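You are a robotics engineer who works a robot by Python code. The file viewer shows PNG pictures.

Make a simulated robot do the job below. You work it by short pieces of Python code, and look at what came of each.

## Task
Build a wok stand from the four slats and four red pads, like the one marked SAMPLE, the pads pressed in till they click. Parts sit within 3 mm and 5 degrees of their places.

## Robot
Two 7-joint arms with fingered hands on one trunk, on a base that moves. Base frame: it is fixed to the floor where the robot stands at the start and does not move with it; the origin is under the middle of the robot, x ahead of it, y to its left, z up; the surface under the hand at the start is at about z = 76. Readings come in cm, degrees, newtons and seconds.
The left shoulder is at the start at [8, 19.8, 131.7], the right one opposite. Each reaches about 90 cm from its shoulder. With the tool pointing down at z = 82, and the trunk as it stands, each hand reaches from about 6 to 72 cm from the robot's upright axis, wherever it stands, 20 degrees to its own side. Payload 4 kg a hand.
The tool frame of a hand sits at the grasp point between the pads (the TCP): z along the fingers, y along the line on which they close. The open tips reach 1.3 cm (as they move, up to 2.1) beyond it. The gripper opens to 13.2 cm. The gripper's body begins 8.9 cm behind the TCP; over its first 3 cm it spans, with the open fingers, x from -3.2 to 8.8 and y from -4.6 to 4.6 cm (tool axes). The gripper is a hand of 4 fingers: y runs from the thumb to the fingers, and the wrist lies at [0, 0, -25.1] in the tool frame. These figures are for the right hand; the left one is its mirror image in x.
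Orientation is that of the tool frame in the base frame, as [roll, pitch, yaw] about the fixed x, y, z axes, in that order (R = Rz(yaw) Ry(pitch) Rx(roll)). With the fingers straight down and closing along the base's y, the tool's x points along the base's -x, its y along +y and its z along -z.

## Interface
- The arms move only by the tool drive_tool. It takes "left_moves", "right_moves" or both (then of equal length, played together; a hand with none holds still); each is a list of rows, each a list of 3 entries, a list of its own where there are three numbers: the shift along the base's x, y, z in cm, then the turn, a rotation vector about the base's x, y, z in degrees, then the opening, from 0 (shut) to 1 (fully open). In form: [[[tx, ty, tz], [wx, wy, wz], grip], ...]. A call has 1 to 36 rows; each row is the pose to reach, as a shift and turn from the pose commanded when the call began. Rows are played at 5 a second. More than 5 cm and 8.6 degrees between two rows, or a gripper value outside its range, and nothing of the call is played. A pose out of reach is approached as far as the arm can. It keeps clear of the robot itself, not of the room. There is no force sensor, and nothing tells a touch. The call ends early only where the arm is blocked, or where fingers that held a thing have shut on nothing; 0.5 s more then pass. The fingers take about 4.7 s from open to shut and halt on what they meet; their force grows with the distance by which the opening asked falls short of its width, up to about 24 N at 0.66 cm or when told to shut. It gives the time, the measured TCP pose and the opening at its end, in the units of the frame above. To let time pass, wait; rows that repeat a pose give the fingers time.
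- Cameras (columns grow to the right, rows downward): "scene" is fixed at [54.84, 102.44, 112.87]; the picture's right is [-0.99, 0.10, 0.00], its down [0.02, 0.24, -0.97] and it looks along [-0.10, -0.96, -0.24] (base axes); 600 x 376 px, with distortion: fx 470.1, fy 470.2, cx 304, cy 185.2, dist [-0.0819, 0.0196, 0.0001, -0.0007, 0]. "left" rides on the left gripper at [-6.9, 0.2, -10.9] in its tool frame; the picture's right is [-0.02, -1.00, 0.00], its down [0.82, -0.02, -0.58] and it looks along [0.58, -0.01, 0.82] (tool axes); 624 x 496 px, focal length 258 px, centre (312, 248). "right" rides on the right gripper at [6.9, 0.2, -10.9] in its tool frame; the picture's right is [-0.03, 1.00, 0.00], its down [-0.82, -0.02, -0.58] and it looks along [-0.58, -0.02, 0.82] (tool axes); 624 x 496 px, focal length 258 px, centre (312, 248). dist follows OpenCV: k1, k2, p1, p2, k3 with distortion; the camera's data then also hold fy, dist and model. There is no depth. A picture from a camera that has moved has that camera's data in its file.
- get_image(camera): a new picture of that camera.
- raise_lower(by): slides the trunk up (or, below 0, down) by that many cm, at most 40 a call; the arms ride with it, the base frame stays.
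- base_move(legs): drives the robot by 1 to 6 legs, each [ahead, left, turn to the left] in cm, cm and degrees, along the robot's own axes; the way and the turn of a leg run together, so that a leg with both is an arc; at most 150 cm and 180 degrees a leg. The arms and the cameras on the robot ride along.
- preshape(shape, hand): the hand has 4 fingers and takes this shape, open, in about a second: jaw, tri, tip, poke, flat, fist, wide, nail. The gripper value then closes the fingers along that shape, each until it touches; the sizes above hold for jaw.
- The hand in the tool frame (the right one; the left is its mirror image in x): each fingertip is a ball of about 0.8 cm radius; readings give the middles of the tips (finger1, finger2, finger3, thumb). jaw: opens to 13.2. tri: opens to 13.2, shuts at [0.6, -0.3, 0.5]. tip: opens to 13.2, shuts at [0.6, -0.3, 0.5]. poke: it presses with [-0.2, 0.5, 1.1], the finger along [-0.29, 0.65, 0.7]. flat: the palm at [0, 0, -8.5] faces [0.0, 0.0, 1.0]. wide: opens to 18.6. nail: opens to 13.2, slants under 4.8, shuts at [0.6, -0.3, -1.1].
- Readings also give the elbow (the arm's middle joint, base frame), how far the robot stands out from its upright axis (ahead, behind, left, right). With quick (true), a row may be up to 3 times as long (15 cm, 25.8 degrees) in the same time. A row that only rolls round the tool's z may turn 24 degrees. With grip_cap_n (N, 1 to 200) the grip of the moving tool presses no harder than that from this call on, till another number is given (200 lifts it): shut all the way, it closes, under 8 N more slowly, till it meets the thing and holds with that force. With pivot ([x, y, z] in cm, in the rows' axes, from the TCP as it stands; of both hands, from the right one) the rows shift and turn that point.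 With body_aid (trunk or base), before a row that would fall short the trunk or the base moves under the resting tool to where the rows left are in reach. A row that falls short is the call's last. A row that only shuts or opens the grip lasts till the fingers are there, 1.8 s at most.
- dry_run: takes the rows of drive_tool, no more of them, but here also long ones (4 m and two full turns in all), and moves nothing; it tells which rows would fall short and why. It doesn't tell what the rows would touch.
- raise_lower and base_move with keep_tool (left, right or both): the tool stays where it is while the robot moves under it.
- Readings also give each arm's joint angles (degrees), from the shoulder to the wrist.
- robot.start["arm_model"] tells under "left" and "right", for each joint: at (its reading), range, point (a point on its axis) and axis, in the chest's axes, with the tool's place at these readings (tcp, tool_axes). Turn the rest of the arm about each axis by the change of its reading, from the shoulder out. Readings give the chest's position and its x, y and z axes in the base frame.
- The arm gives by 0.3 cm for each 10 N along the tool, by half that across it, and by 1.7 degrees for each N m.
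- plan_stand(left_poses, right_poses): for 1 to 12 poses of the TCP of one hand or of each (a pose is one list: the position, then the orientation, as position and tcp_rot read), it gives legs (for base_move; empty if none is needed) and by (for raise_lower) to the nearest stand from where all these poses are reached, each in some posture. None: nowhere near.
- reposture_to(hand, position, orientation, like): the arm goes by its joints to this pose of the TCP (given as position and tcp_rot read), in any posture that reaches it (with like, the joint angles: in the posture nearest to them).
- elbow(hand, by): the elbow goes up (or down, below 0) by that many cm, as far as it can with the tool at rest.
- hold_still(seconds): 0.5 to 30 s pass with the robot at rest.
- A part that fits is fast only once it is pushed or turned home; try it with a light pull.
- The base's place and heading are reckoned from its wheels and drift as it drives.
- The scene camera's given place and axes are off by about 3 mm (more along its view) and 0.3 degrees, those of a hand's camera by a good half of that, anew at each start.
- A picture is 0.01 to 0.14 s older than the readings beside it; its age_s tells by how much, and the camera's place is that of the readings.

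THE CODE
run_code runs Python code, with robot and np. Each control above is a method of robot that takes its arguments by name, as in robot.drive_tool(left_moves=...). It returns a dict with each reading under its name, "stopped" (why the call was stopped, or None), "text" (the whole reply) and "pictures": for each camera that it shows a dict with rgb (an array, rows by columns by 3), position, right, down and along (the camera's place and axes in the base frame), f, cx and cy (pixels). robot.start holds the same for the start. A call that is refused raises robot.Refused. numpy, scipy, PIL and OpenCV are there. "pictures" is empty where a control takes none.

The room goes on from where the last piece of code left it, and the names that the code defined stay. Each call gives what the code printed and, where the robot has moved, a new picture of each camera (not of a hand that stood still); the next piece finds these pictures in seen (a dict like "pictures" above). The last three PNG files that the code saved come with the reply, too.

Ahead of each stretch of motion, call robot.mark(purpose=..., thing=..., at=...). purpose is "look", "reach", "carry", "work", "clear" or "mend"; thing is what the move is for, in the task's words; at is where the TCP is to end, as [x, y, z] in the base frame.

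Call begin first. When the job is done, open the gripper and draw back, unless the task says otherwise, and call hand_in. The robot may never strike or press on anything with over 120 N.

Request:
begin()

```text
The code runs in /workdir/runs/start0.
time: 0.0
left_position: [44.86, 48.56, 99.0]
left_tcp_rot: [-180.0, 0.0, 180.0]
left_opening: 13.17
left_shape: jaw
left_fingertips: [[-1.81, 7.42, 0.5], [1.83, 7.29, 0.53], [1.71, -7.38, 0.48], [-1.77, -7.38, 0.49]]
left_joint angles: [38.0, -0.1, 79.1, 34.5, 61.7, -149.9, 113.6]
left_elbow: [21.86, 30.53, 115.3]
right_position: [38.78, -1.27, 98.84]
right_tcp_rot: [-179.9, 0.0, -179.9]
right_opening: 13.18
right_shape: jaw
right_fingertips: [[1.8, 7.39, 0.52], [-1.8, 7.37, 0.46], [-1.87, -7.34, 0.5], [1.85, -7.46, 0.56]]
right_joint angles: [-30.9, -33.9, 95.2, 56.9, 74.1, -163.9, 15.1]
right_elbow: [14.12, -16.21, 112.75]
trunk travel left (down, up): [-72.6, 11.4]
robot x, y, heading: [-0.08, 0.32, -0.2]
stands out: [54.3, 27.5, 56.9, 32.3]
chest position: [0.18, 0.07, 131.63]
chest axes: [[1.0, 0.0, -0.0017], [0.0, 1.0, -0.0011], [0.0017, 0.0011, 1.0]]
at 0 s; pictures: scene, right, left
```

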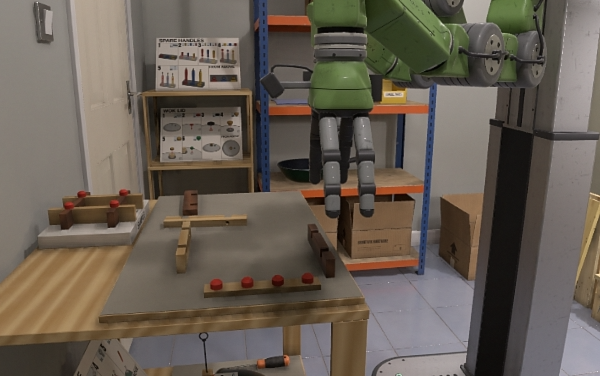

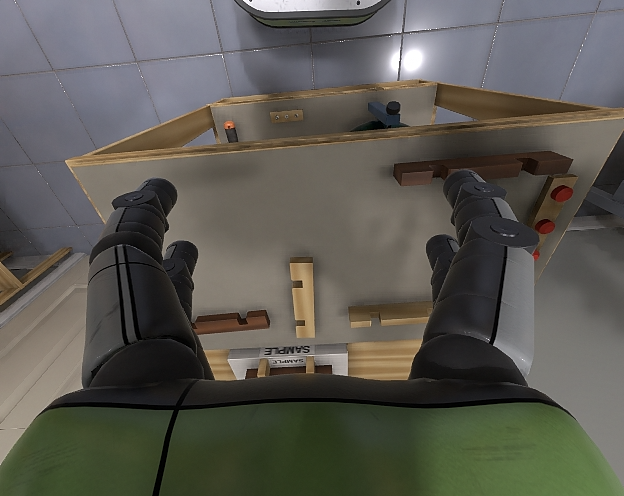

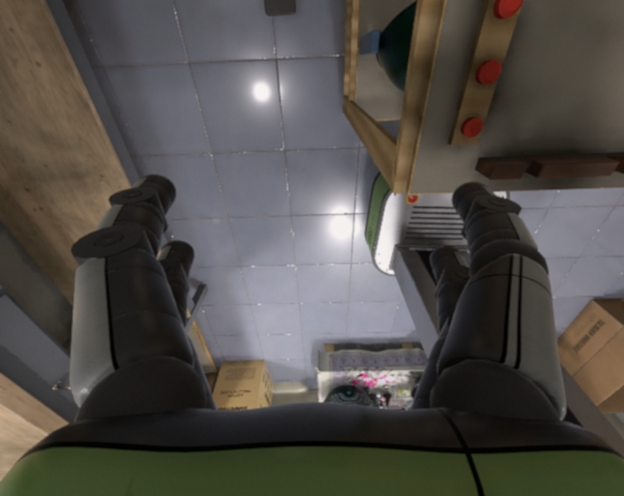

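```python
import cv2, os
from PIL import Image
S=robot.start
print(S.keys())
for k,p in S['pictures'].items():
    print(k,{a:b for a,b in p.items() if a!='rgb'})
print(S['arm_model'])
def crop(p,box,sc,name):
    im=Image.fromarray(p['rgb'] if isinstance(p,dict) else p).crop(box)
    im=im.resize((int(im.width*sc),int(im.height*sc)),Image.BICUBIC); im.save(name)
P=S['pictures']
crop(P['scene'],(25,175,165,265),8,'a.png')
crop(P['scene'],(140,180,360,320),5,'b.png')
crop(P['right'],(180,240,450,390),4,'c.png')
```

```text
dict_keys(['stopped', 'text', 'time', 'left_position', 'left_tcp_rot', 'left_opening', 'left_shape', 'left_fingertips', 'left_joint angles', 'left_elbow', 'right_position', 'right_tcp_rot', 'right_opening', 'right_shape', 'right_fingertips', 'right_joint angles', 'right_elbow', 'trunk travel left (down, up)', 'robot x, y, heading', 'stands out', 'chest position', 'chest axes', 'pictures', 'arm_model'])
scene {'position': array([ 54.84, 102.44, 112.87]), 'right': array([-0.995 ,  0.1002,  0.    ]), 'down': array([ 0.0245,  0.2433, -0.9696]), 'along': array([-0.0971, -0.9648, -0.2445]), 'f': 470.1, 'cx': 304.0, 'cy': 185.2, 'fy': 470.2, 'dist': array([-0.0819,  0.0196,  0.0001, -0.0007,  0.    ]), 'model': 'radial', 'age_s': 0.043}
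right {'position': array([ 31.97,  -1.01, 109.75]), 'right': array([ 0.0237,  0.9997, -0.    ]), 'down': array([ 0.8161, -0.0193,  0.5775]), 'along': array([ 0.5774, -0.0137, -0.8164]), 'f': 258.1, 'cx': 312.0, 'cy': 248.0, 'age_s': 0.026}
left {'position': array([ 51.82,  48.71, 109.93]), 'right': array([ 0.0242, -0.9997, -0.0011]), 'down': array([-0.8152, -0.0203,  0.5788]), 'along': array([-0.5787, -0.0131, -0.8155]), 'f': 258.1, 'cx': 312.0, 'cy': 248.0, 'age_s': 0.047}
{'left': {'at': [38.02, -0.09, 79.13, 34.53, 61.67, -149.85, 113.65], 'range': [[-107.0, 107.0], [-66.0, 124.0], [-26.0, 95.0], [2.0, 147.0], [-164.0, 164.0], [-164.0, 164.0], [-172.0, 172.0]], 'point': [[7.76, 19.59, 10.05], [7.77, 19.61, 0.05], [7.78, 19.61, -16.74], [21.31, 30.18, -16.37], [29.5, 36.58, -15.74], [44.46, 48.29, -7.41], [44.48, 48.31, -14.41]], 'axis': [[-0.0017, -0.0011, 1.0], [0.6159, -0.7878, 0.0002], [0.6159, -0.7878, 0.0002], [0.6159, -0.7878, 0.0002], [-0.7214, -0.5641, -0.4018], [-0.3491, -0.7944, 0.4971], [-0.0028, -0.0026, 1.0]], 'slides': [False, False, False, False, False, False, False], 'tcp': [44.53, 48.35, -32.54], 'tool_axes': [[-1.0, 0.0004, -0.0028], [0.0004, 1.0, 0.0026], [0.0028, 0.0026, -1.0]]}, 'right': {'at': [-30.95, -33.92, 95.24, 56.87, 74.14, -163.88, 15.06], 'range': [[-107.0, 107.0], [-66.0, 124.0], [-26.0, 95.0], [2.0, 147.0], [-164.0, 164.0], [-164.0, 164.0], [-172.0, 172.0]], 'point': [[7.76, -19.91, 10.01], [7.77, -19.9, 0.0], [-0.24, -24.7, -13.95], [13.89, -16.23, -18.82], [22.73, -10.93, -17.36], [38.39, -1.54, -7.52], [38.42, -1.53, -14.52]], 'axis': [[0.0017, 0.0011, -1.0], [0.5143, -0.8576, -0.0001], [0.5143, -0.8576, -0.0001], [0.5143, -0.8576, -0.0001], [0.7551, 0.4528, 0.4741], [0.8381, 0.2266, -0.4963], [0.0042, 0.0017, -1.0]], 'slides': [False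, False, False, False, False, False, False], 'tcp': [38.5, -1.5, -32.66], 'tool_axes': [[-1.0, -0.001, -0.0042], [-0.001, 1.0, 0.0017], [0.0042, 0.0017, -1.0]]}}
at 0 s; pictures: a.png, b.png, c.png
```

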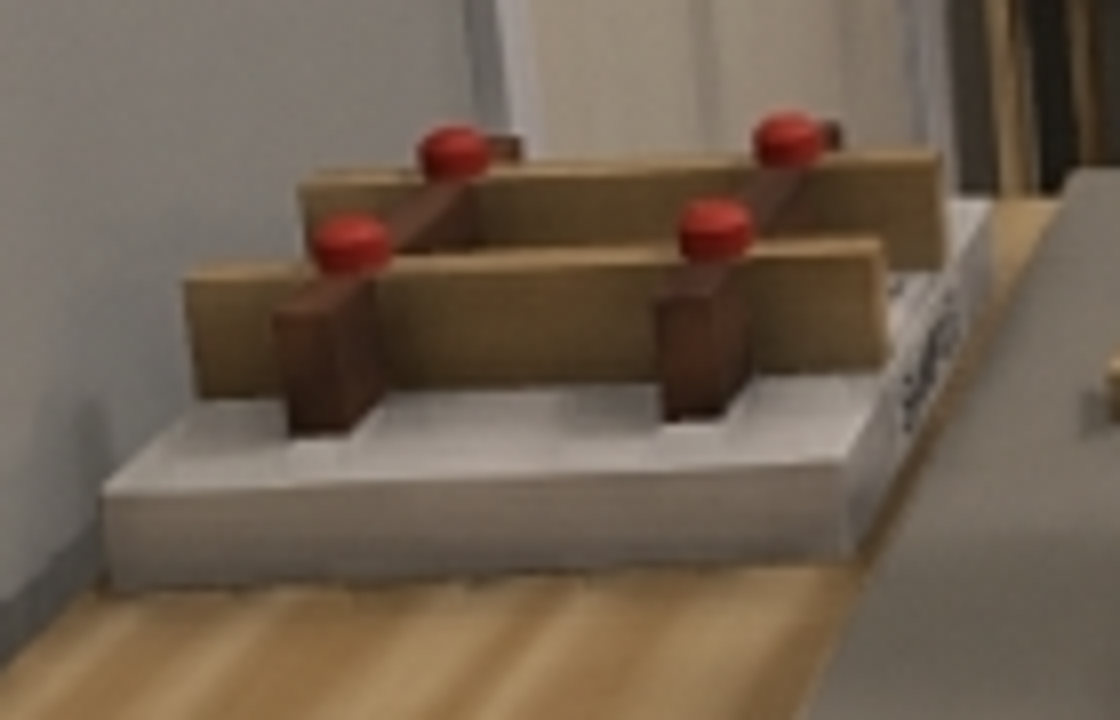

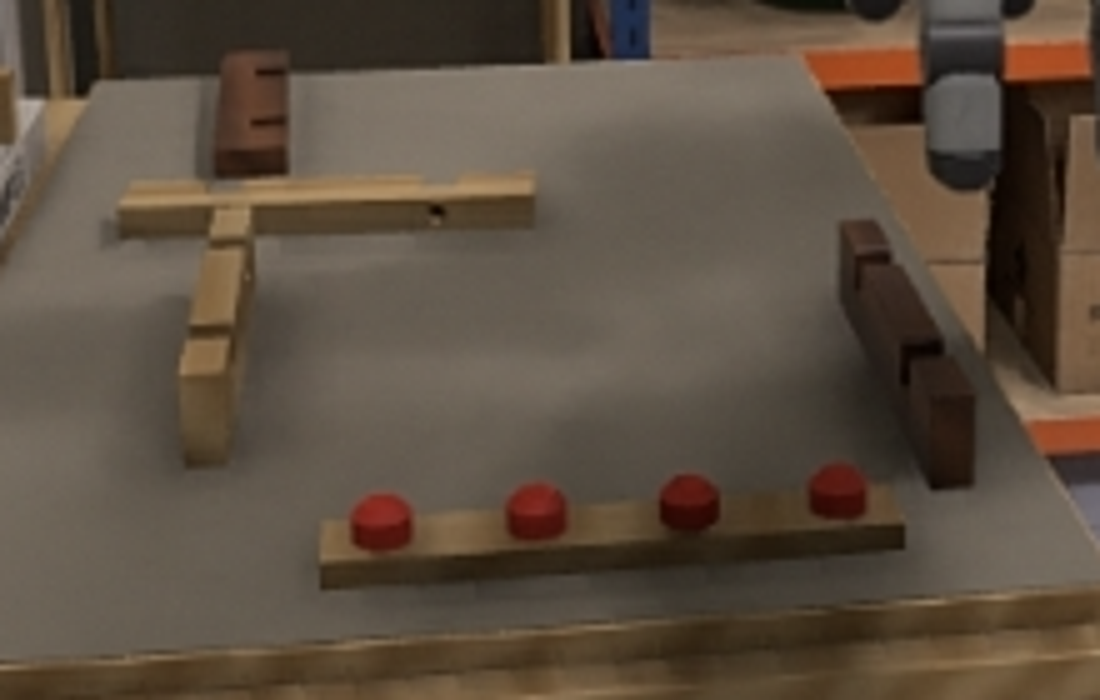

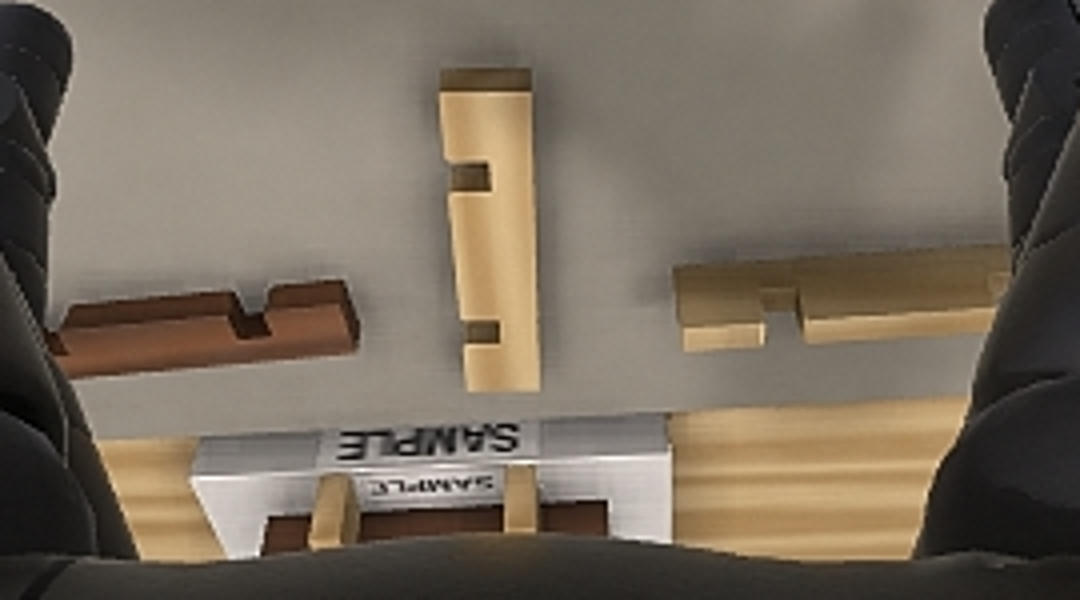

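```python
crop(P['right'],(380,130,600,280),5,'a.png')
crop(P['left'],(430,0,624,200),5,'b.png')
ims=[robot.get_image(camera='scene')['pictures']['scene']['rgb'].astype(float) for i in range(6)]
sc0=dict(P['scene']); sc0['rgb']=np.mean(ims,0).round().astype(np.uint8)
crop(sc0,(150,185,260,280),10,'c.png')
```

```text
at 0 s; pictures: a.png, b.png, c.png
```

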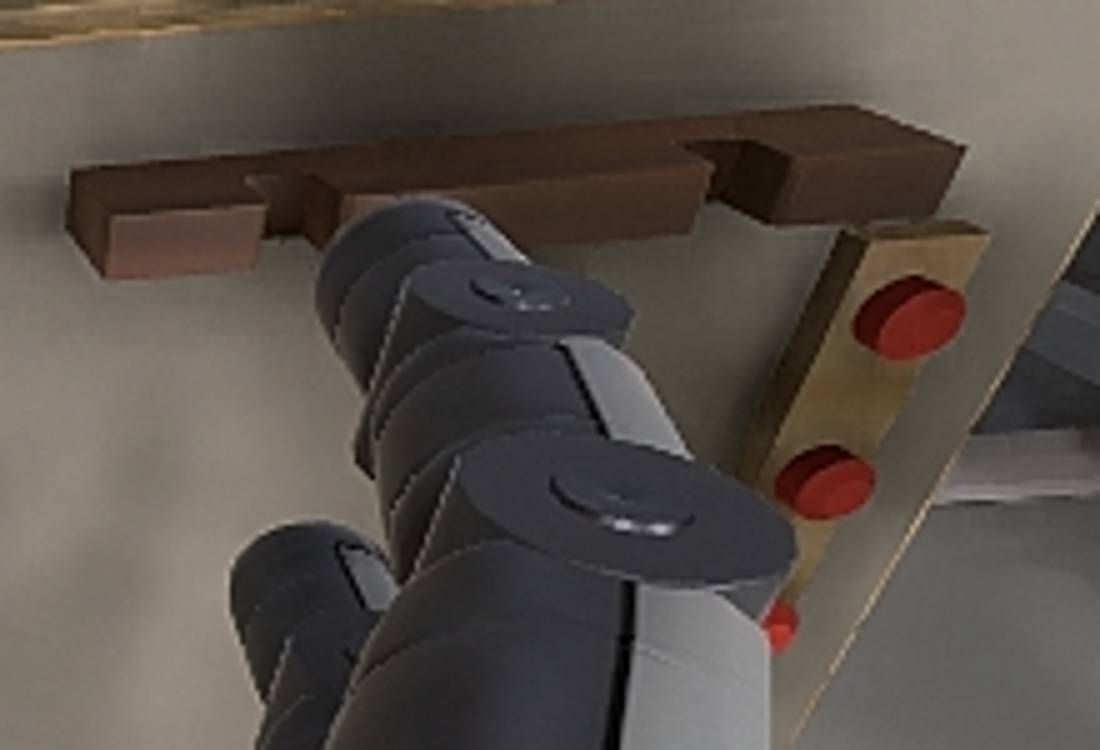

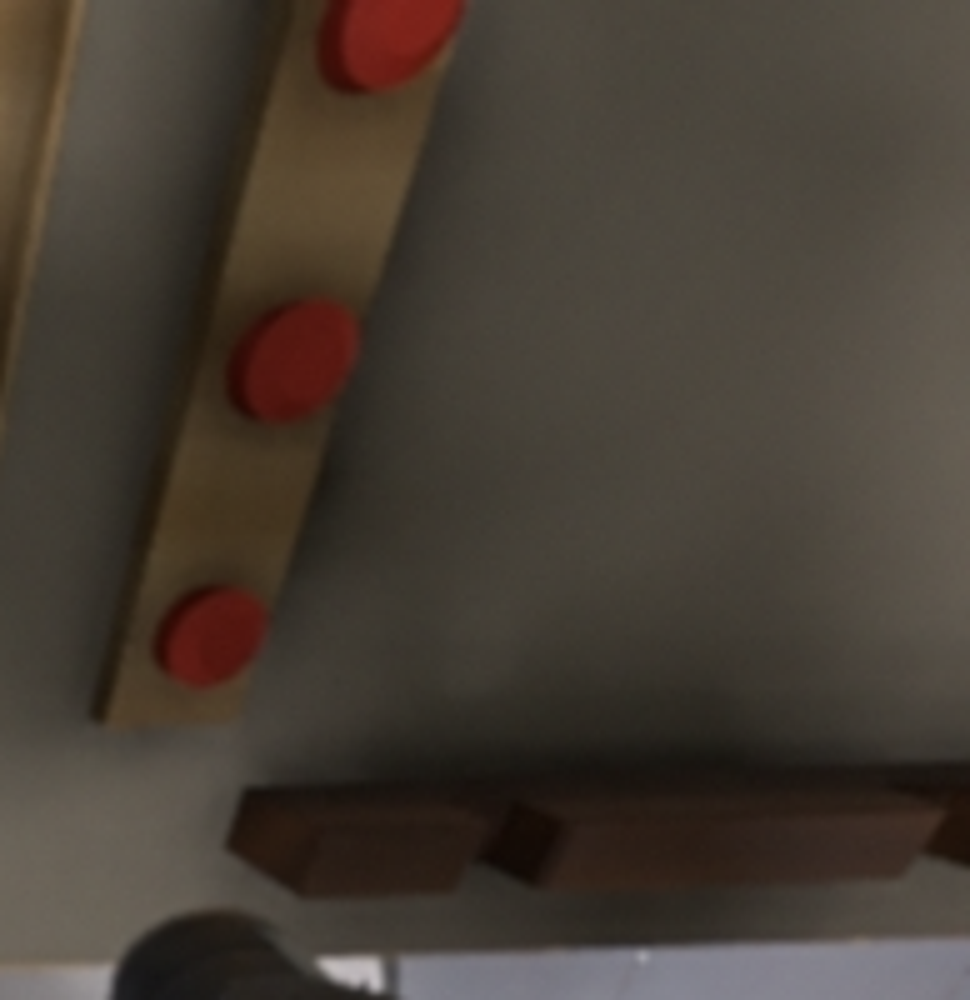

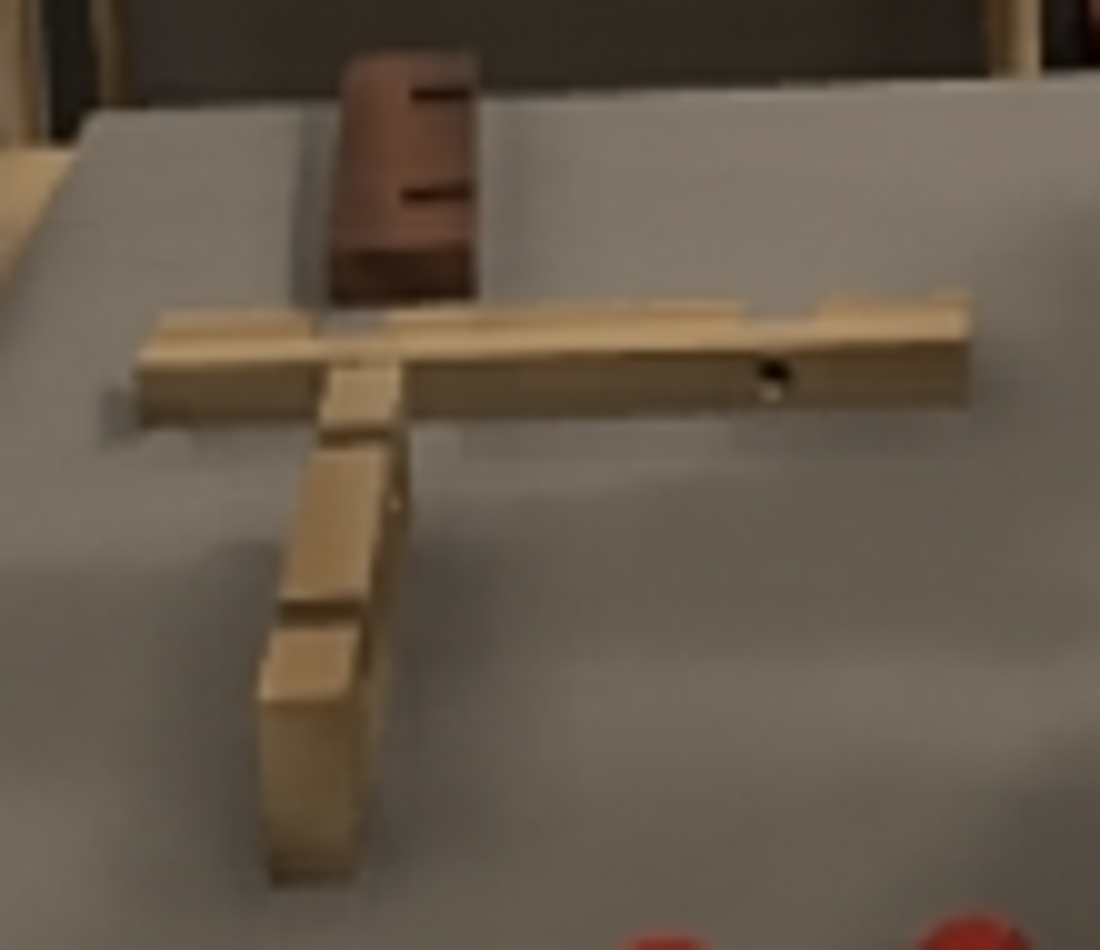

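```python
from scipy.spatial.transform import Rotation as Rot
from scipy.optimize import least_squares
np.set_printoptions(precision=2,suppress=True,linewidth=160)
def camR(p):
    M=np.array([p['right'],p['down'],p['along']]); U,_,V=np.linalg.svd(M); return U@V
def proj(p,X):
    X=np.atleast_2d(X); c=(X-p['position'])@camR(p).T
    x=c[:,0]/c[:,2]; y=c[:,1]/c[:,2]
    if 'dist' in p:
        k1,k2,p1,p2,k3=p['dist']; r2=x*x+y*y; d=1+k1*r2+k2*r2*r2+k3*r2**3
        x,y=x*d+2*p1*x*y+p2*(r2+2*x*x), y*d+p1*(r2+2*y*y)+2*p2*x*y
    return np.c_[p['cx']+p['f']*x,p['cy']+p.get('fy',p['f'])*y]
def ray(p,uv):
    x=(uv[0]-p['cx'])/p['f']; y=(uv[1]-p['cy'])/p.get('fy',p['f'])
    if 'dist' in p:
        x,y=cv2.undistortPoints(np.array([[[x,y]]],float),np.eye(3),np.array(p['dist'])).ravel()
    d=camR(p).T@np.array([x,y,1]); return np.array(p['position']),d/np.linalg.norm(d)
def onz(p,uv,z):
    o,d=ray(p,uv); return o+d*(z-o[2])/d[2]
def tri(*obs):
    A=np.zeros((3,3));b=np.zeros(3);rs=[]
    for p,uv in obs:
        o,d=ray(p,uv);M=np.eye(3)-np.outer(d,d);A+=M;b+=M@o;rs.append((o,M))
    X=np.linalg.solve(A,b); return X,[round(float(np.linalg.norm(M@(X-o))),2) for o,M in rs]
ra=lambda X,Y:(P['right'],(380+X/5,130+Y/5))
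lb=lambda X,Y:(P['left'],(430+X/5,Y/5))
sc=lambda X,Y:(sc0,(150+X/10,185+Y/10))
sb=lambda X,Y:(sc0,(140+X/5,180+Y/5))
rc=lambda X,Y:(P['right'],(180+X/4,240+Y/4))
sa=lambda X,Y:(sc0,(25+X/8,175+Y/8))
print('D1')
print(tri(ra(110,215),sb(876,220)),tri(ra(105,279),sb(840,222)))
print(tri(ra(967,147),sb(975,392),lb(300,898)),tri(ra(932,216),sb(930,395),lb(320,828)))
print(tri(ra(855,104),sb(972,486),lb(228,848)),tri(sb(930,488),lb(247,790)))
print('L1')
print(tri(rc(532,92),sc(972,338)),tri(rc(540,390),sc(135,360)),tri(rc(530,69),sc(968,403)),tri(rc(440,92),sc(970,294)),tri(rc(467,391),sc(160,315)))
print('L2')
print(tri(rc(682,326),sc(402,365)),tri(rc(685,351),sc(332,367)))
print('D2')
print(tri(rc(352,303),sc(475,247)),tri(rc(359,351),sc(330,250)),tri(rc(343,280),sc(475,300)))
print('pads')
print(tri(ra(922,320),sb(838,478),lb(220,633)),tri(ra(833,485),sb(689,489),lb(302,357)))
print('mat',tri((P['right'],(70,161)),sb(803,57)))
print('sample',tri(rc(505,485),sa(882,245)),tri(rc(338,492),sa(940,155)))
```

```text
D1
(array([42.69,  9.04, 80.57]), [0.38, 0.38]) (array([44.24,  9.2 , 80.57]), [0.38, 0.38])
(array([41.5 , 27.73, 80.71]), [0.33, 0.42, 0.1]) (array([43.09, 27.89, 80.66]), [0.34, 0.43, 0.09])
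(array([41.52, 27.75, 77.26]), [0.39, 0.45, 0.14]) (array([43.17, 27.74, 77.25]), [0.29, 0.29])
L1
(array([57.27, -1.51, 78.62]), [0.36, 0.36]) (array([76.34, -1.52, 78.53]), [0.45, 0.45]) (array([57.4 , -1.59, 77.01]), [0.38, 0.38]) (array([57.35, -5.11, 78.5 ]), [0.41, 0.41]) (array([76.45, -5.16, 78.44]), [0.44, 0.44])
L2
(array([69.34,  4.85, 80.35]), [0.44, 0.44]) (array([70.83,  5.07, 80.47]), [0.38, 0.38])
D2
(array([ 69.65, -10.06,  78.46]), [0.4, 0.4]) (array([ 73.21, -10.17,  78.43]), [0.43, 0.43]) (array([ 69.83, -10.73,  76.91]), [0.39, 0.39])
pads
(array([46.61, 30.77, 78.98]), [0.51, 0.43, 0.09]) (array([51.6 , 31.08, 78.91]), [0.55, 0.44, 0.11])
mat (array([ 41.76, -32.39,  76.54]), [0.59, 0.59])
sample (array([82.49, -3.53, 80.93]), [1.38, 1.38]) (array([ 82.75, -12.19,  81.16]), [1.49, 1.49])
at 0 s; pictures: none, as the robot has not moved
```

```python
from scipy.ndimage import map_coordinates, gaussian_filter
DIM=dict(L=19.0,H=3.6,T=1.6,s=5.5,w=1.8,d=1.8)
def slat_edges(D):
    L,H,T,s,w,d=[D[k] for k in 'LHTswd']
    pr=[(-L/2,-H/2),(L/2,-H/2),(L/2,H/2),(s+w/2,H/2),(s+w/2,H/2-d),(s-w/2,H/2-d),(s-w/2,H/2),(-s+w/2,H/2),(-s+w/2,H/2-d),(-s-w/2,H/2-d),(-s-w/2,H/2),(-L/2,H/2)]
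    E=[]
    for i,a in enumerate(pr):
        b=pr[(i+1)%12]
        for t in(-T/2,T/2): E.append([(a[0],t,a[1]),(b[0],t,b[1])])
        E.append([(a[0],-T/2,a[1]),(a[0],T/2,a[1])])
    return np.array(E)
def slat_boxes(D):
    L,H,T,s,w,d=[D[k] for k in 'LHTswd']
    B=[((-L/2,-T/2,-H/2),(L/2,T/2,H/2-d))]
    for a,b in((-L/2,-s-w/2),(-s+w/2,s-w/2),(s+w/2,L/2)): B.append(((a,-T/2,-H/2),(b,T/2,H/2)))
    return np.array(B)
def hidden(X,o,poses,D):
    hid=np.zeros(len(X),bool)
    for R,c in poses:
        x=(X-c)@R; oo=(o-c)@R; dd=oo-x; dd[np.abs(dd)<1e-9]=1e-9
        for lo,hi in slat_boxes(D):
            t1=(lo+0.01-x)/dd;t2=(hi-0.01-x)/dd
            a=np.minimum(t1,t2).max(1);b=np.maximum(t1,t2).min(1)
            hid|=(a<b)&(b>0)&(a<1)
    return hid
def samples(p,pose,allposes,D,step=2.0,marg=2.0):
    R,c=pose;E=slat_edges(D)@R.T+c;ii=[];ff=[];nn=[]
    for i,(a,b) in enumerate(E):
        if min((a-p['position'])@p['along'],(b-p['position'])@p['along'])<1: continue
        ua,ub=proj(p,[a,b]);ln=np.linalg.norm(ub-ua)
        if ln<2*marg+0.5: continue
        n=min(max(1,int((ln-2*marg)/step)),150 if step<1 else 40);f=(marg+(np.arange(n)+.5)/n*(ln-2*marg))/ln
        t=(ub-ua)/ln;ii+=[i]*n;ff+=list(f);nn+=[(-t[1],t[0])]*n
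    if not ii: return np.zeros(0,int),np.zeros(0),np.zeros((0,2)),np.zeros((0,2))
    ii=np.array(ii);ff=np.array(ff);nn=np.array(nn)
    X=E[ii,0]*(1-ff[:,None])+E[ii,1]*ff[:,None];uv=proj(p,X);h,w=p['rgb'].shape[:2]
    ok=~hidden(X,np.array(p['position']),allposes,D)&(uv[:,0]>5)&(uv[:,0]<w-5)&(uv[:,1]>5)&(uv[:,1]<h-5)
    return ii[ok],ff[ok],nn[ok],uv[ok]
def find_edges(p,uv,nn,rng,thr=4):
    im=p['rgb'].astype(float);s=np.arange(-rng-1,rng+1.01,.25);tt=np.c_[nn[:,1],-nn[:,0]]
    pr=0
    for k in(-1,0,1):
        q=uv[:,None]+s[None,:,None]*nn[:,None]+k*tt[:,None]-.5
        pr=pr+np.stack([map_coordinates(im[...,c],[q[...,1],q[...,0]],order=1,mode='nearest') for c in range(3)],-1)/3
    g=np.linalg.norm(gaussian_filter(pr,(0,2.4,0),order=(0,1,0),mode='nearest'),axis=-1)*4
    out=np.full(len(uv),np.nan)
    for j,r in enumerate(g):
        k=np.where((r[1:-1]>r[:-2])&(r[1:-1]>=r[2:])&(r[1:-1]>max(thr,.3*r.max()))&(np.abs(s[1:-1])<=rng))[0]+1
        if len(k):
            k=k[np.argmax(r[k]/(1+(s[k]/rng*1.5)**2))];out[j]=s[k]+.25*.5*(r[k-1]-r[k+1])/(r[k-1]-2*r[k]+r[k+1])
    if p.get('mask') is not None: out[p['mask'][uv[:,1].astype(int),uv[:,0].astype(int)]]=np.nan
    return out
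def corr(p,e):
    q=dict(p);R=camR(p);q['position']=np.array(p['position'])+R.T@e[:3]
    R2=Rot.from_rotvec(np.radians(e[3:6])).as_matrix().T@R;q['right'],q['down'],q['along']=R2;return q
def overlay(p,poses,box,scl,name,D=None,pts=()):
    D=D or DIM
    im=Image.fromarray(p['rgb']).crop(box);im=np.array(im.resize((int(im.width*scl),int(im.height*scl)),Image.BICUBIC))
    for po in poses:
        for u in samples(p,po,poses,D,step=.9,marg=0)[3]:
            cv2.circle(im,(int((u[0]-box[0])*scl),int((u[1]-box[1])*scl)),1,(0,255,255),-1)
    for X in pts:
        u=proj(p,X)[0];cv2.circle(im,(int((u[0]-box[0])*scl),int((u[1]-box[1])*scl)),1,(0,255,0),-1)
    Image.fromarray(im).save(name)
Rz=lambda a:Rot.from_euler('z',a,degrees=True).as_matrix()
Rx=lambda a:Rot.from_euler('x',a,degrees=True).as_matrix()
Ry=lambda a:Rot.from_euler('y',a,degrees=True).as_matrix()
def tpose(v,roll,z0,D): # on the mat: x,y,yaw ; local z = notch side
    return Rz(v[2])@Rx(roll),np.array([v[0],v[1],z0+(D['H'] if roll%180==0 else D['T'])/2])
# point based start
ROLL=dict(D1=0,D2=-90,L1=90,L2=0)
obs=[('D1',(-1,1,1),ra(110,215)),('D1',(-1,1,1),sb(876,220)),('D1',(-1,-1,1),ra(105,279)),('D1',(-1,-1,1),sb(840,222)),
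('D1',(1,1,1),ra(967,147)),('D1',(1,1,1),sb(975,392)),('D1',(1,1,1),lb(300,898)),('D1',(1,-1,1),ra(932,216)),('D1',(1,-1,1),sb(930,395)),('D1',(1,-1,1),lb(320,828)),
('D1',(1,1,-1),ra(855,104)),('D1',(1,1,-1),sb(972,486)),('D1',(1,1,-1),lb(228,848)),('D1',(1,-1,-1),sb(930,488)),('D1',(1,-1,-1),lb(247,790)),('D1',(-1,1,-1),ra(73,171)),
('L1',(-1,1,-1),rc(532,92)),('L1',(-1,1,-1),sc(972,338)),('L1',(1,1,-1),rc(540,390)),('L1',(1,1,-1),sc(135,360)),('L1',(-1,-1,-1),rc(530,69)),('L1',(-1,-1,-1),sc(968,403)),('L1',(-1,1,1),rc(440,92)),('L1',(1,1,1),rc(467,391)),
('L2',(-1,1,1),rc(682,326)),('L2',(-1,1,1),sc(402,365)),('L2',(-1,-1,1),rc(685,351)),('L2',(-1,1,-1),rc(674,267)),('L2',(1,1,1),sc(350,697)),('L2',(1,-1,1),sc(260,700)),('L2',(1,1,-1),sc(357,882)),
('D2',(1,-1,1),rc(352,303)),('D2',(1,-1,1),sc(475,247)),('D2',(1,-1,-1),rc(359,351)),('D2',(1,-1,-1),sc(330,250)),('D2',(1,1,1),rc(343,280)),('D2',(-1,-1,1),sc(478,52)),('D2',(-1,-1,-1),sc(352,55))]
names=['D1','D2','L1','L2']
def cname(p): return 'scene' if 'dist' in p else ('right' if p is P['right'] else 'left')
def unpack(x):
    D=dict(DIM);D.update(L=x[0],H=x[1],T=x[2]);return D,x[3],{n:x[4+3*i:7+3*i] for i,n in enumerate(names)},{n:x[16+6*i:22+6*i] for i,n in enumerate(['scene','right','left'])}
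SIG=dict(scene=np.array([.3,.3,.5,.3,.3,.3]),right=np.array([.17,.17,.25,.17,.17,.17]),left=np.array([.17,.17,.25,.17,.17,.17]))
def res(x):
    D,z0,V,CE=unpack(x);r=[]
    for n,sg,(p,uv) in obs:
        R,c=tpose(V[n],ROLL[n],z0,D);X=c+R@(np.array(sg)*[D['L'],D['T'],D['H']]/2)
        r+=list((proj(corr(p,CE[cname(p)]),X)[0]-uv)/.5)
    for k in CE:r+=list(CE[k]/SIG[k])
    return np.array(r)
x0=np.r_[19,3.6,1.6,76.3,43,18.5,93,71.5,-19.5,91,67,-3.3,0,70,14.5,92,np.zeros(18)]
o=least_squares(res,x0,loss='soft_l1');DIM,Z0,V,CE=unpack(o.x);print(DIM,Z0,V,CE);print(o.fun)
poses=[tpose(V[n],ROLL[n],Z0,DIM) for n in names]
overlay(corr(P['right'],CE['right']),poses,(180,240,450,390),4,'a.png')
overlay(corr(P['right'],CE['right']),poses,(380,130,600,230),5,'b.png')
overlay(corr(sc0,CE['scene']),poses,(140,180,360,320),5,'c.png')
```

```text
{'L': np.float64(18.79887819047592), 'H': np.float64(3.436380750639232), 'T': np.float64(1.5333195027822677), 's': 5.5, 'w': 1.8, 'd': 1.8} 77.22771131175081 {'D1': array([42.72, 18.46, 93.32]), 'D2': array([ 71.9 , -19.61,  96.19]), 'L1': array([66.38, -3.35, -0.15]), 'L2': array([68.9 , 14.22, 94.18])} {'scene': array([ 0.2 ,  0.13,  0.36,  0.04,  0.24, -0.03]), 'right': array([-0.05,  0.08, -0.01, -0.23, -0.07,  0.  ]), 'left': array([-0.07, -0.  , -0.  ,  0.01, -0.07, -0.03])}
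[ 0.58  0.21 -0.5  -0.17 -0.54 -0.   -0.47 -0.22  0.07  0.25 -0.07  0.64  0.16 -0.34  0.61 -0.37  0.52  0.58  2.03  1.45 -1.46  0.47  0.36 -0.39 -1.21  0.17
 -0.06  0.05 -0.64 -1.09 -0.14 -1.03 -0.81 -0.28 -1.23  0.16 -0.89  0.14  0.48  0.39  0.17 -0.89 -0.04 -0.21  0.64  0.45  0.64  0.07  0.67  1.03  0.58 -0.32
 -0.65 -0.35  0.16  0.31 -0.43  0.14 -0.17  0.6   0.73 -0.98 -4.8   0.6  -0.25 -1.1   0.23  0.34  0.28 -0.06  2.12 -0.95 -0.23 -0.05  0.33  0.6   0.66  0.43
  0.73  0.13  0.81 -0.1  -0.28  0.47 -0.05 -1.36 -0.41  0.02 -0.41 -0.02 -0.01  0.05 -0.43 -0.16]
at 0 s; pictures: a.png, b.png, c.png
```

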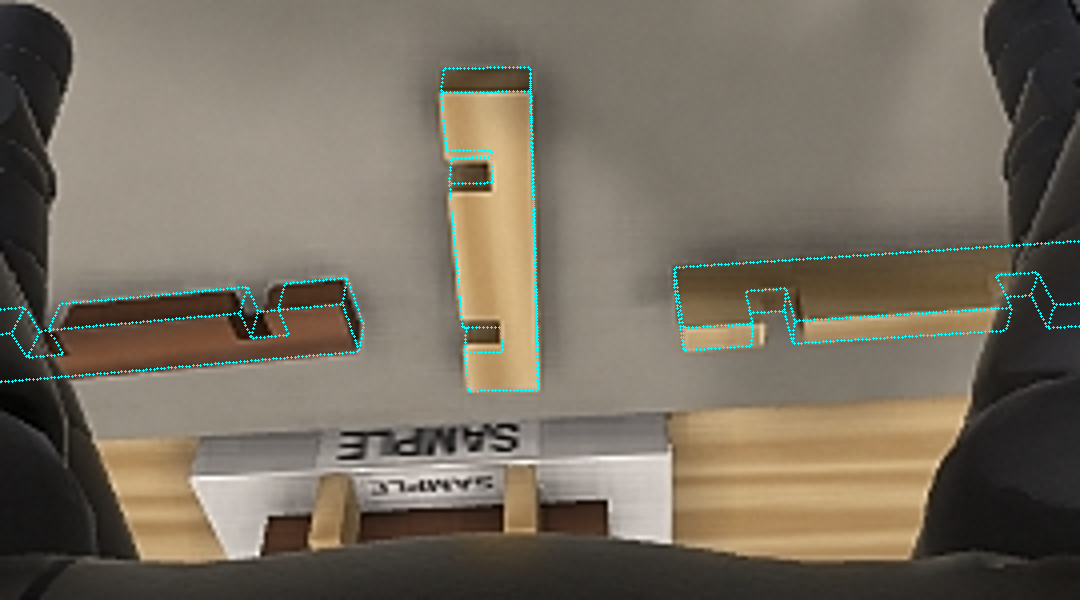

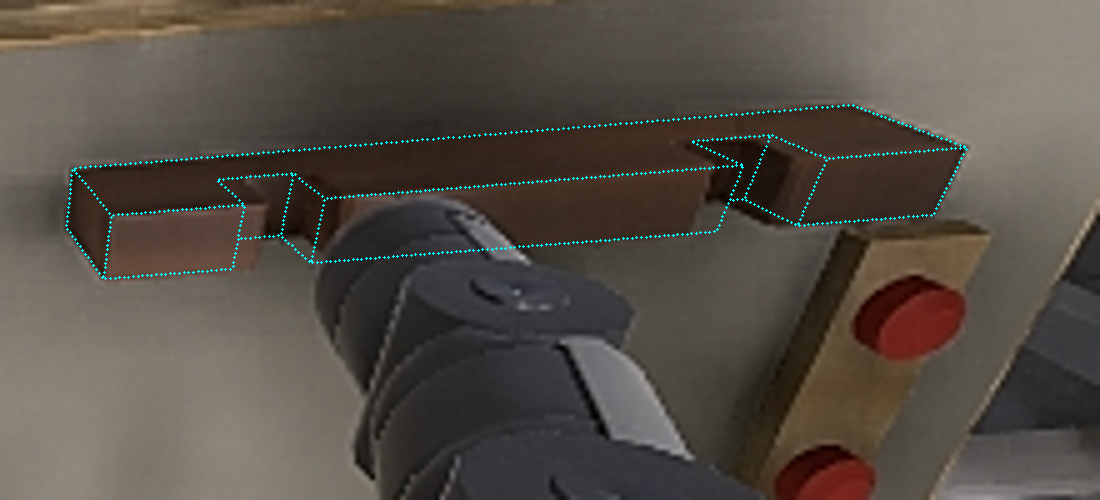

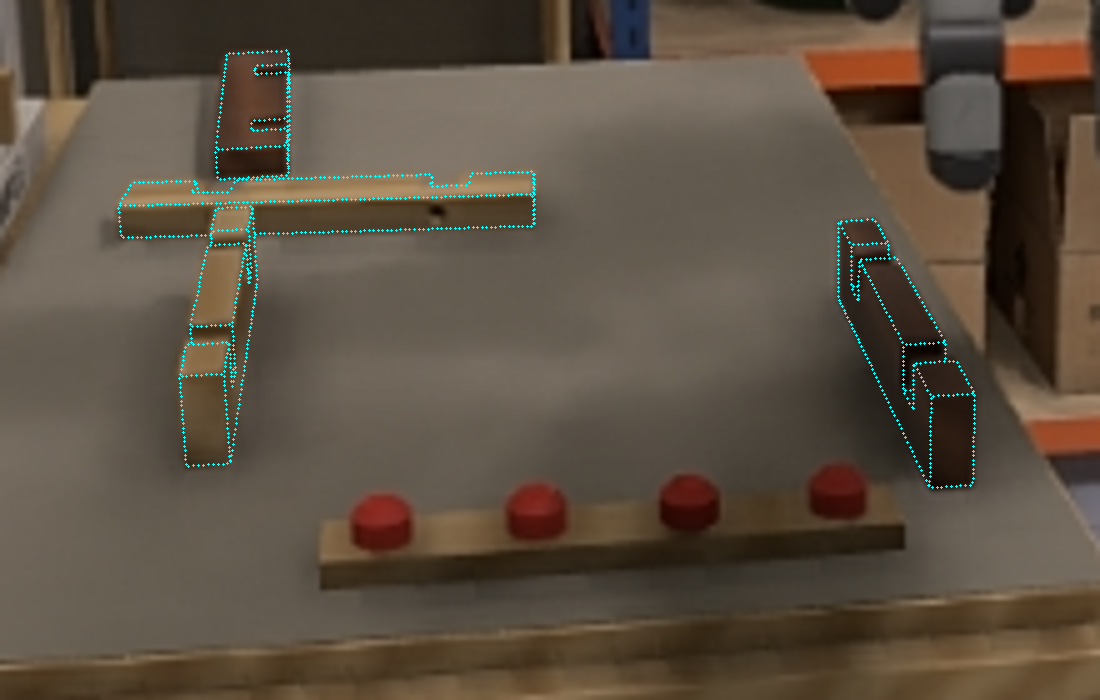

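```python
def fit(par,free,views,prior=None,rngs=(2.5,1.5,1.2),verbose=True):
    # par: dict name->array ; views: list of (camfun(par), posefun(par)->list of poses, sigma px, nfit)
    par={k:np.array(v,float) for k,v in par.items()}
    def up(x):
        q=dict(par);i=0
        for k in free:
            n=par[k].size;q[k]=x[i:i+n].reshape(par[k].shape);i+=n
        return q
    for rng in rngs:
        D=dims(par);M=[]
        for cf,pf,sg,nf in views:
            p=cf(par);ps=pf(par);m=[]
            for po in ps[:nf]:
                ii,ff,nn,uv=samples(p,po,ps,D)
                if len(ii)==0: m.append(None);continue
                s=find_edges(p,uv,nn,rng);ok=~np.isnan(s)
                ii=ii[ok];w=1/np.sqrt(np.maximum(1,np.bincount(ii,minlength=36)[ii]/4))
                m.append((ii,ff[ok],nn[ok],uv[ok]+s[ok,None]*nn[ok],w) if ok.any() else None)
            M.append(m)
        def rs(x,split=False):
            q=up(x);E0=slat_edges(dims(q));r=[]
            for (cf,pf,sg,nf),m in zip(views,M):
                p=cf(q);rr=[np.zeros(0)]
                for (R,c),mm in zip(pf(q),m):
                    if mm is None: continue
                    ii,ff,nn,uv,w=mm;X=(E0[ii,0]*(1-ff[:,None])+E0[ii,1]*ff[:,None])@R.T+c
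                    e=((proj(p,X)-uv)*nn).sum(1)
                    rr.append(e if split else w*np.sign(e)*np.sqrt(2*np.log1p((e/sg)**2/2)))
                r.append(np.concatenate(rr))
            if split: return r
            for k in free:
                if k in SIG: r.append(q[k]/SIG[k])
                elif k.startswith('n_'): r.append(q[k]/np.array([.03,.03,.03,.08,.08,.08]))
            if prior: r.append(np.atleast_1d(prior(q)))
            return np.concatenate(r)
        o=least_squares(rs,np.concatenate([par[k].ravel() for k in free]),max_nfev=25);par=up(o.x)
    sd=up(np.sqrt(np.diag(np.linalg.pinv(o.jac.T@o.jac))))
    if verbose:
        print('n,med px',[(len(r),round(float(np.median(np.abs(r))),2)) for r in rs(o.x,True) if len(r)])
        for k in free:
            if not k.startswith('n_'): print(k,np.array2string(par[k],precision=3),'+-',np.array2string(sd[k],precision=3))
    return par
def dims(q): return dict(zip('LHTswd',q['dim']))
def cam(p,n,nk=None):
    return (lambda q:corr(p,q[n]+q[nk])) if nk else (lambda q:corr(p,q[n]))
def ontab(q,ns): return [tpose(q[n],ROLL[n],q['z0'][0],dims(q)) for n in ns]
def polymask(p,polys):
    m=np.zeros(p['rgb'].shape[:2],np.uint8)
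    for q in polys: cv2.fillPoly(m,[np.array(q,np.int32)],1)
    p['mask']=m>0
r0=dict(P['right']);l0=dict(P['left'])
polymask(r0,[[(440,166),(485,166),(540,240),(540,400),(425,400),(425,235)],[(80,175),(180,175),(202,250),(200,330),(215,380),(80,400)]])
PAR=dict(dim=[18.8,3.45,1.55,5.05,1.7,1.75],z0=[Z0],**V,**CE)
views0=[(cam(sc0,'scene'),lambda q:ontab(q,names),.5,4),(cam(r0,'right'),lambda q:ontab(q,names),.4,4),(cam(l0,'left'),lambda q:ontab(q,['D1']),.5,1)]
PAR=fit(PAR,list(PAR),views0)
poses=ontab(PAR,names);DIM=dims(PAR);Z0=PAR['z0'][0]
cs,cr,cl=[corr(p,PAR[n]) for p,n in((sc0,'scene'),(r0,'right'),(l0,'left'))]
overlay(cr,poses,(180,240,450,390),4,'a.png');overlay(cr,poses,(380,130,600,230),5,'b.png');overlay(cl,poses,(430,100,624,200),5,'c.png')
print('board',onz(cr,(70,161),Z0),onz(cr,(619,113),Z0),onz(cl,(411,192),Z0),onz(cs,(99,315),Z0),onz(cs,(159,196.5),Z0))
print('pads',tri((cr,ra(922,320)[1]),(cs,sb(838,480)[1]),(cl,lb(220,633)[1])),tri((cr,ra(833,485)[1]),(cs,sb(689,491)[1]),(cl,lb(302,357)[1])))
print('rack',onz(cs,sb(322,588)[1],Z0),onz(cs,sb(904,548)[1],Z0),onz(cr,ra(843,228)[1],Z0))
crop(sc0,(40,180,145,240),11,'c.png')
```

```text
n,med px [(265, 0.15), (527, 0.14), (136, 0.33)]
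dim [18.908  3.552  1.579  4.991  1.684  1.797] +- [0.077 0.024 0.012 0.022 0.023 0.024]
z0 [77.132] +- [0.194]
D1 [42.783 18.616 93.35 ] +- [0.135 0.13  0.115]
D2 [ 72.182 -19.833  96.357] +- [0.216 0.254 0.284]
L1 [66.538 -3.368 -0.131] +- [0.181 0.195 0.179]
L2 [69.037 14.267 94.342] +- [0.177 0.156 0.196]
scene [0.361 0.083 0.317 0.009 0.102 0.011] +- [0.208 0.183 0.336 0.076 0.123 0.095]
right [-0.054  0.133 -0.123 -0.216 -0.002  0.136] +- [0.162 0.141 0.161 0.092 0.124 0.093]
left [-0.072 -0.088  0.099 -0.011 -0.21  -0.089] +- [0.143 0.137 0.167 0.155 0.14  0.119]
board [ 41.15 -31.68  77.13] [37.45 33.79 77.13] [38.21 35.33 77.13] [78.56 37.49 77.13] [ 82.44 -29.34  77.13]
pads (array([46.56, 31.02, 79.02]), [0.15, 0.13, 0.17]) (array([51.54, 31.3 , 78.97]), [0.16, 0.15, 0.19])
rack [63.34 33.14 77.13] [44.48 32.14 77.13] [44.63 29.47 77.13]
at 0 s; pictures: a.png, b.png, c.png
```

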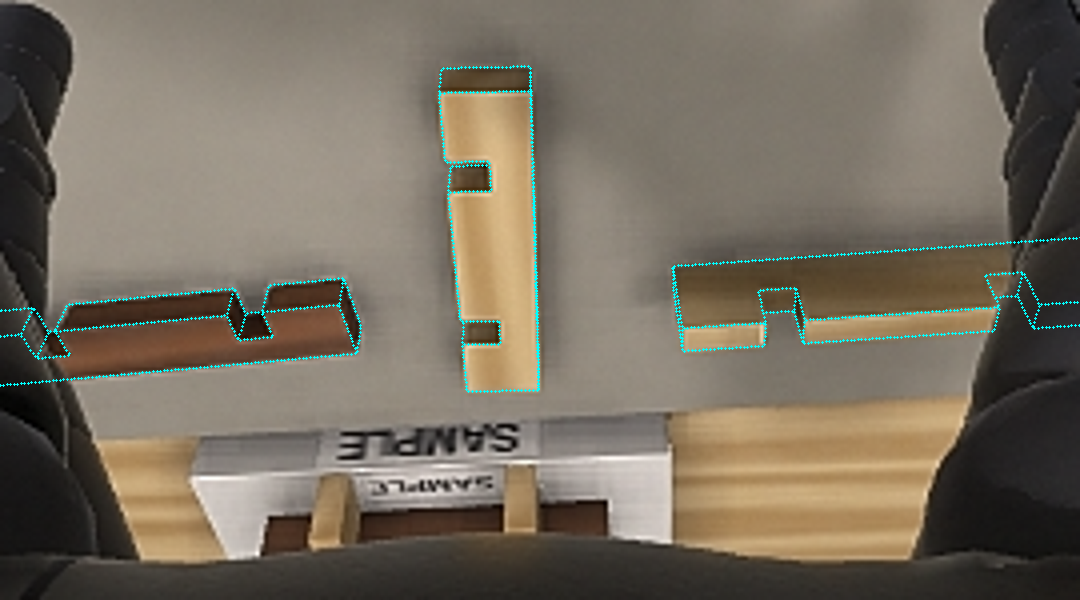

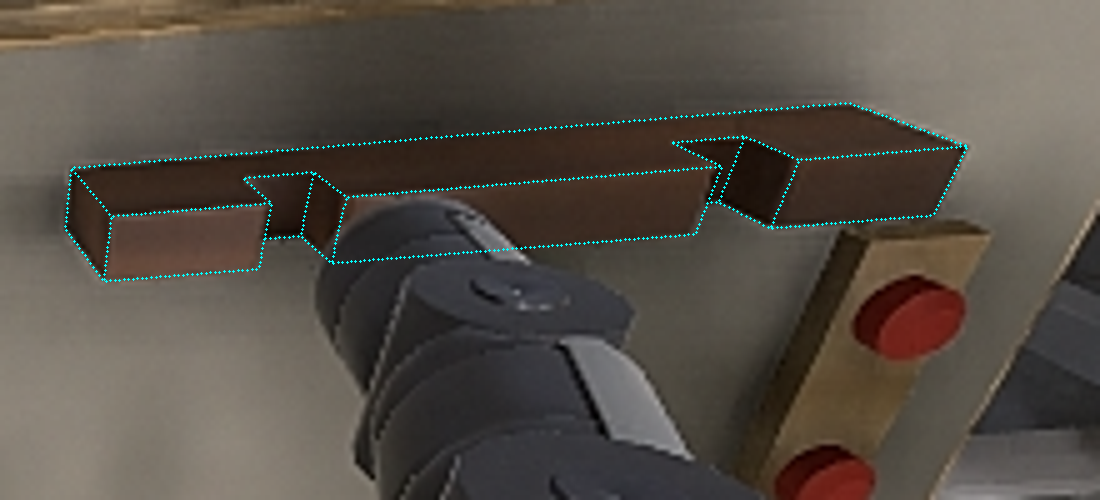

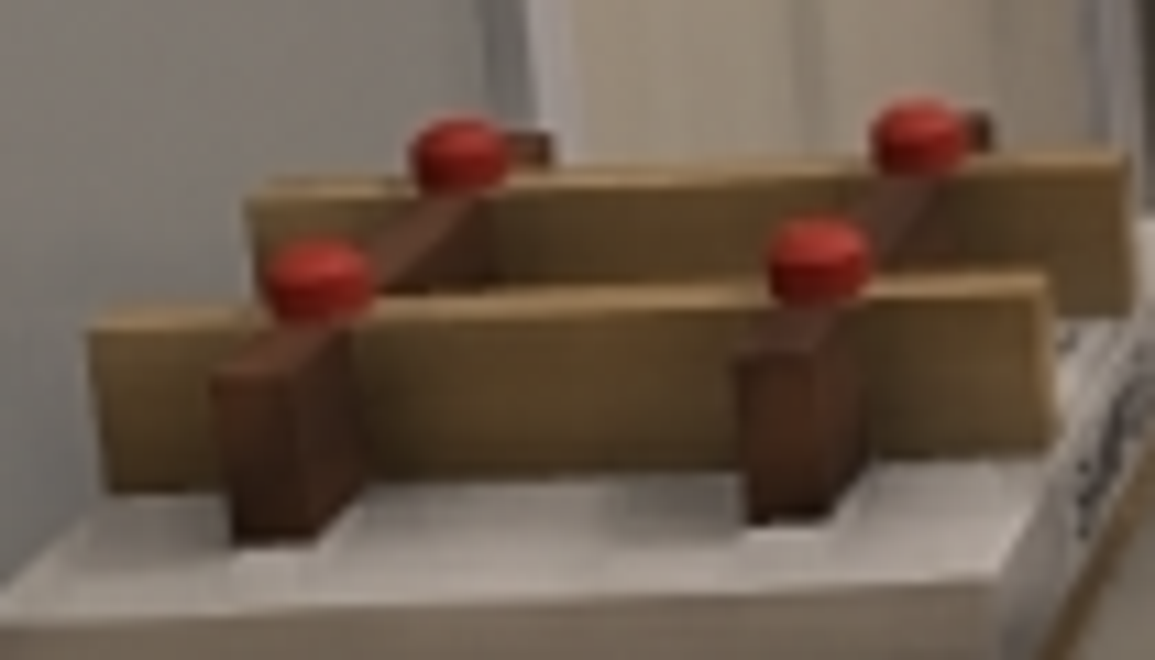

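```python
PAR['dim']=np.array([19,3.6,1.6,5.0,1.7,1.8])
PAR=fit(PAR,[k for k in PAR if k!='dim'],views0);DIM=dims(PAR);Z0=PAR['z0'][0]
R0=np.diag([-1.,1,-1])
def eul(R): return Rot.from_matrix(R).as_euler('xyz',degrees=True)
def mat(e): return Rot.from_euler('xyz',e,degrees=True).as_matrix()
def pl(p,R): return [float(v) for v in list(p)+list(eul(R))]
RP=[pl([72.9,-25.3,78.5],Rz(96.4)@R0),pl([61.2,-3.4,78.5],R0),pl([69.5,8.9,80.3],Rz(94.3)@R0),pl([52,0,98],Rx(45)@R0),pl([52,0,100],Rx(90)@R0)]
LP=[pl([58.3,0,98],Rx(-45)@R0),pl([58.3,0,100],Rx(-90)@R0),pl([52.8,19,80.3],Rz(-86.6)@R0),pl([48,14,80.3],Rz(3.3)@R0),pl([42.5,23.6,82],Rz(3.3)@R0),pl([43,13.6,82],Rz(3.3)@R0),pl([61.5,31.8,79],Rz(3.3)@R0)]
print(robot.plan_stand(left_poses=LP,right_poses=RP)['text'])
crop(sc0,(255,30,400,225),5,'a.png');crop(sc0,(250,250,600,376),3,'b.png')
print(tri((cr,(312,14)),(cl,(415,186))),onz(cr,(312,27),15),onz(cs,(372,376),20))
```

```text
n,med px [(266, 0.14), (530, 0.14), (135, 0.31)]
z0 [76.895] +- [0.152]
D1 [42.787 18.572 93.36 ] +- [0.135 0.124 0.115]
D2 [ 72.386 -20.14   96.356] +- [0.179 0.156 0.283]
L1 [66.689 -3.57  -0.185] +- [0.155 0.143 0.176]
L2 [69.191 14.145 94.376] +- [0.147 0.142 0.195]
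scene [ 0.408  0.153 -0.04  -0.023  0.056  0.037] +- [0.207 0.175 0.229 0.074 0.121 0.095]
right [-0.176  0.132 -0.189 -0.137 -0.088  0.138] +- [0.126 0.141 0.155 0.09  0.119 0.093]
left [-0.146 -0.123  0.08   0.016 -0.268 -0.133] +- [0.125 0.136 0.165 0.155 0.137 0.118]
legs: None
by: None
(array([15.37,  2.13,  5.1 ]), [5.09, 5.09]) [23.58 -0.72 15.  ] [ 20.62 -20.14  20.  ]
at 0 s; pictures: scene, a.png, b.png
```

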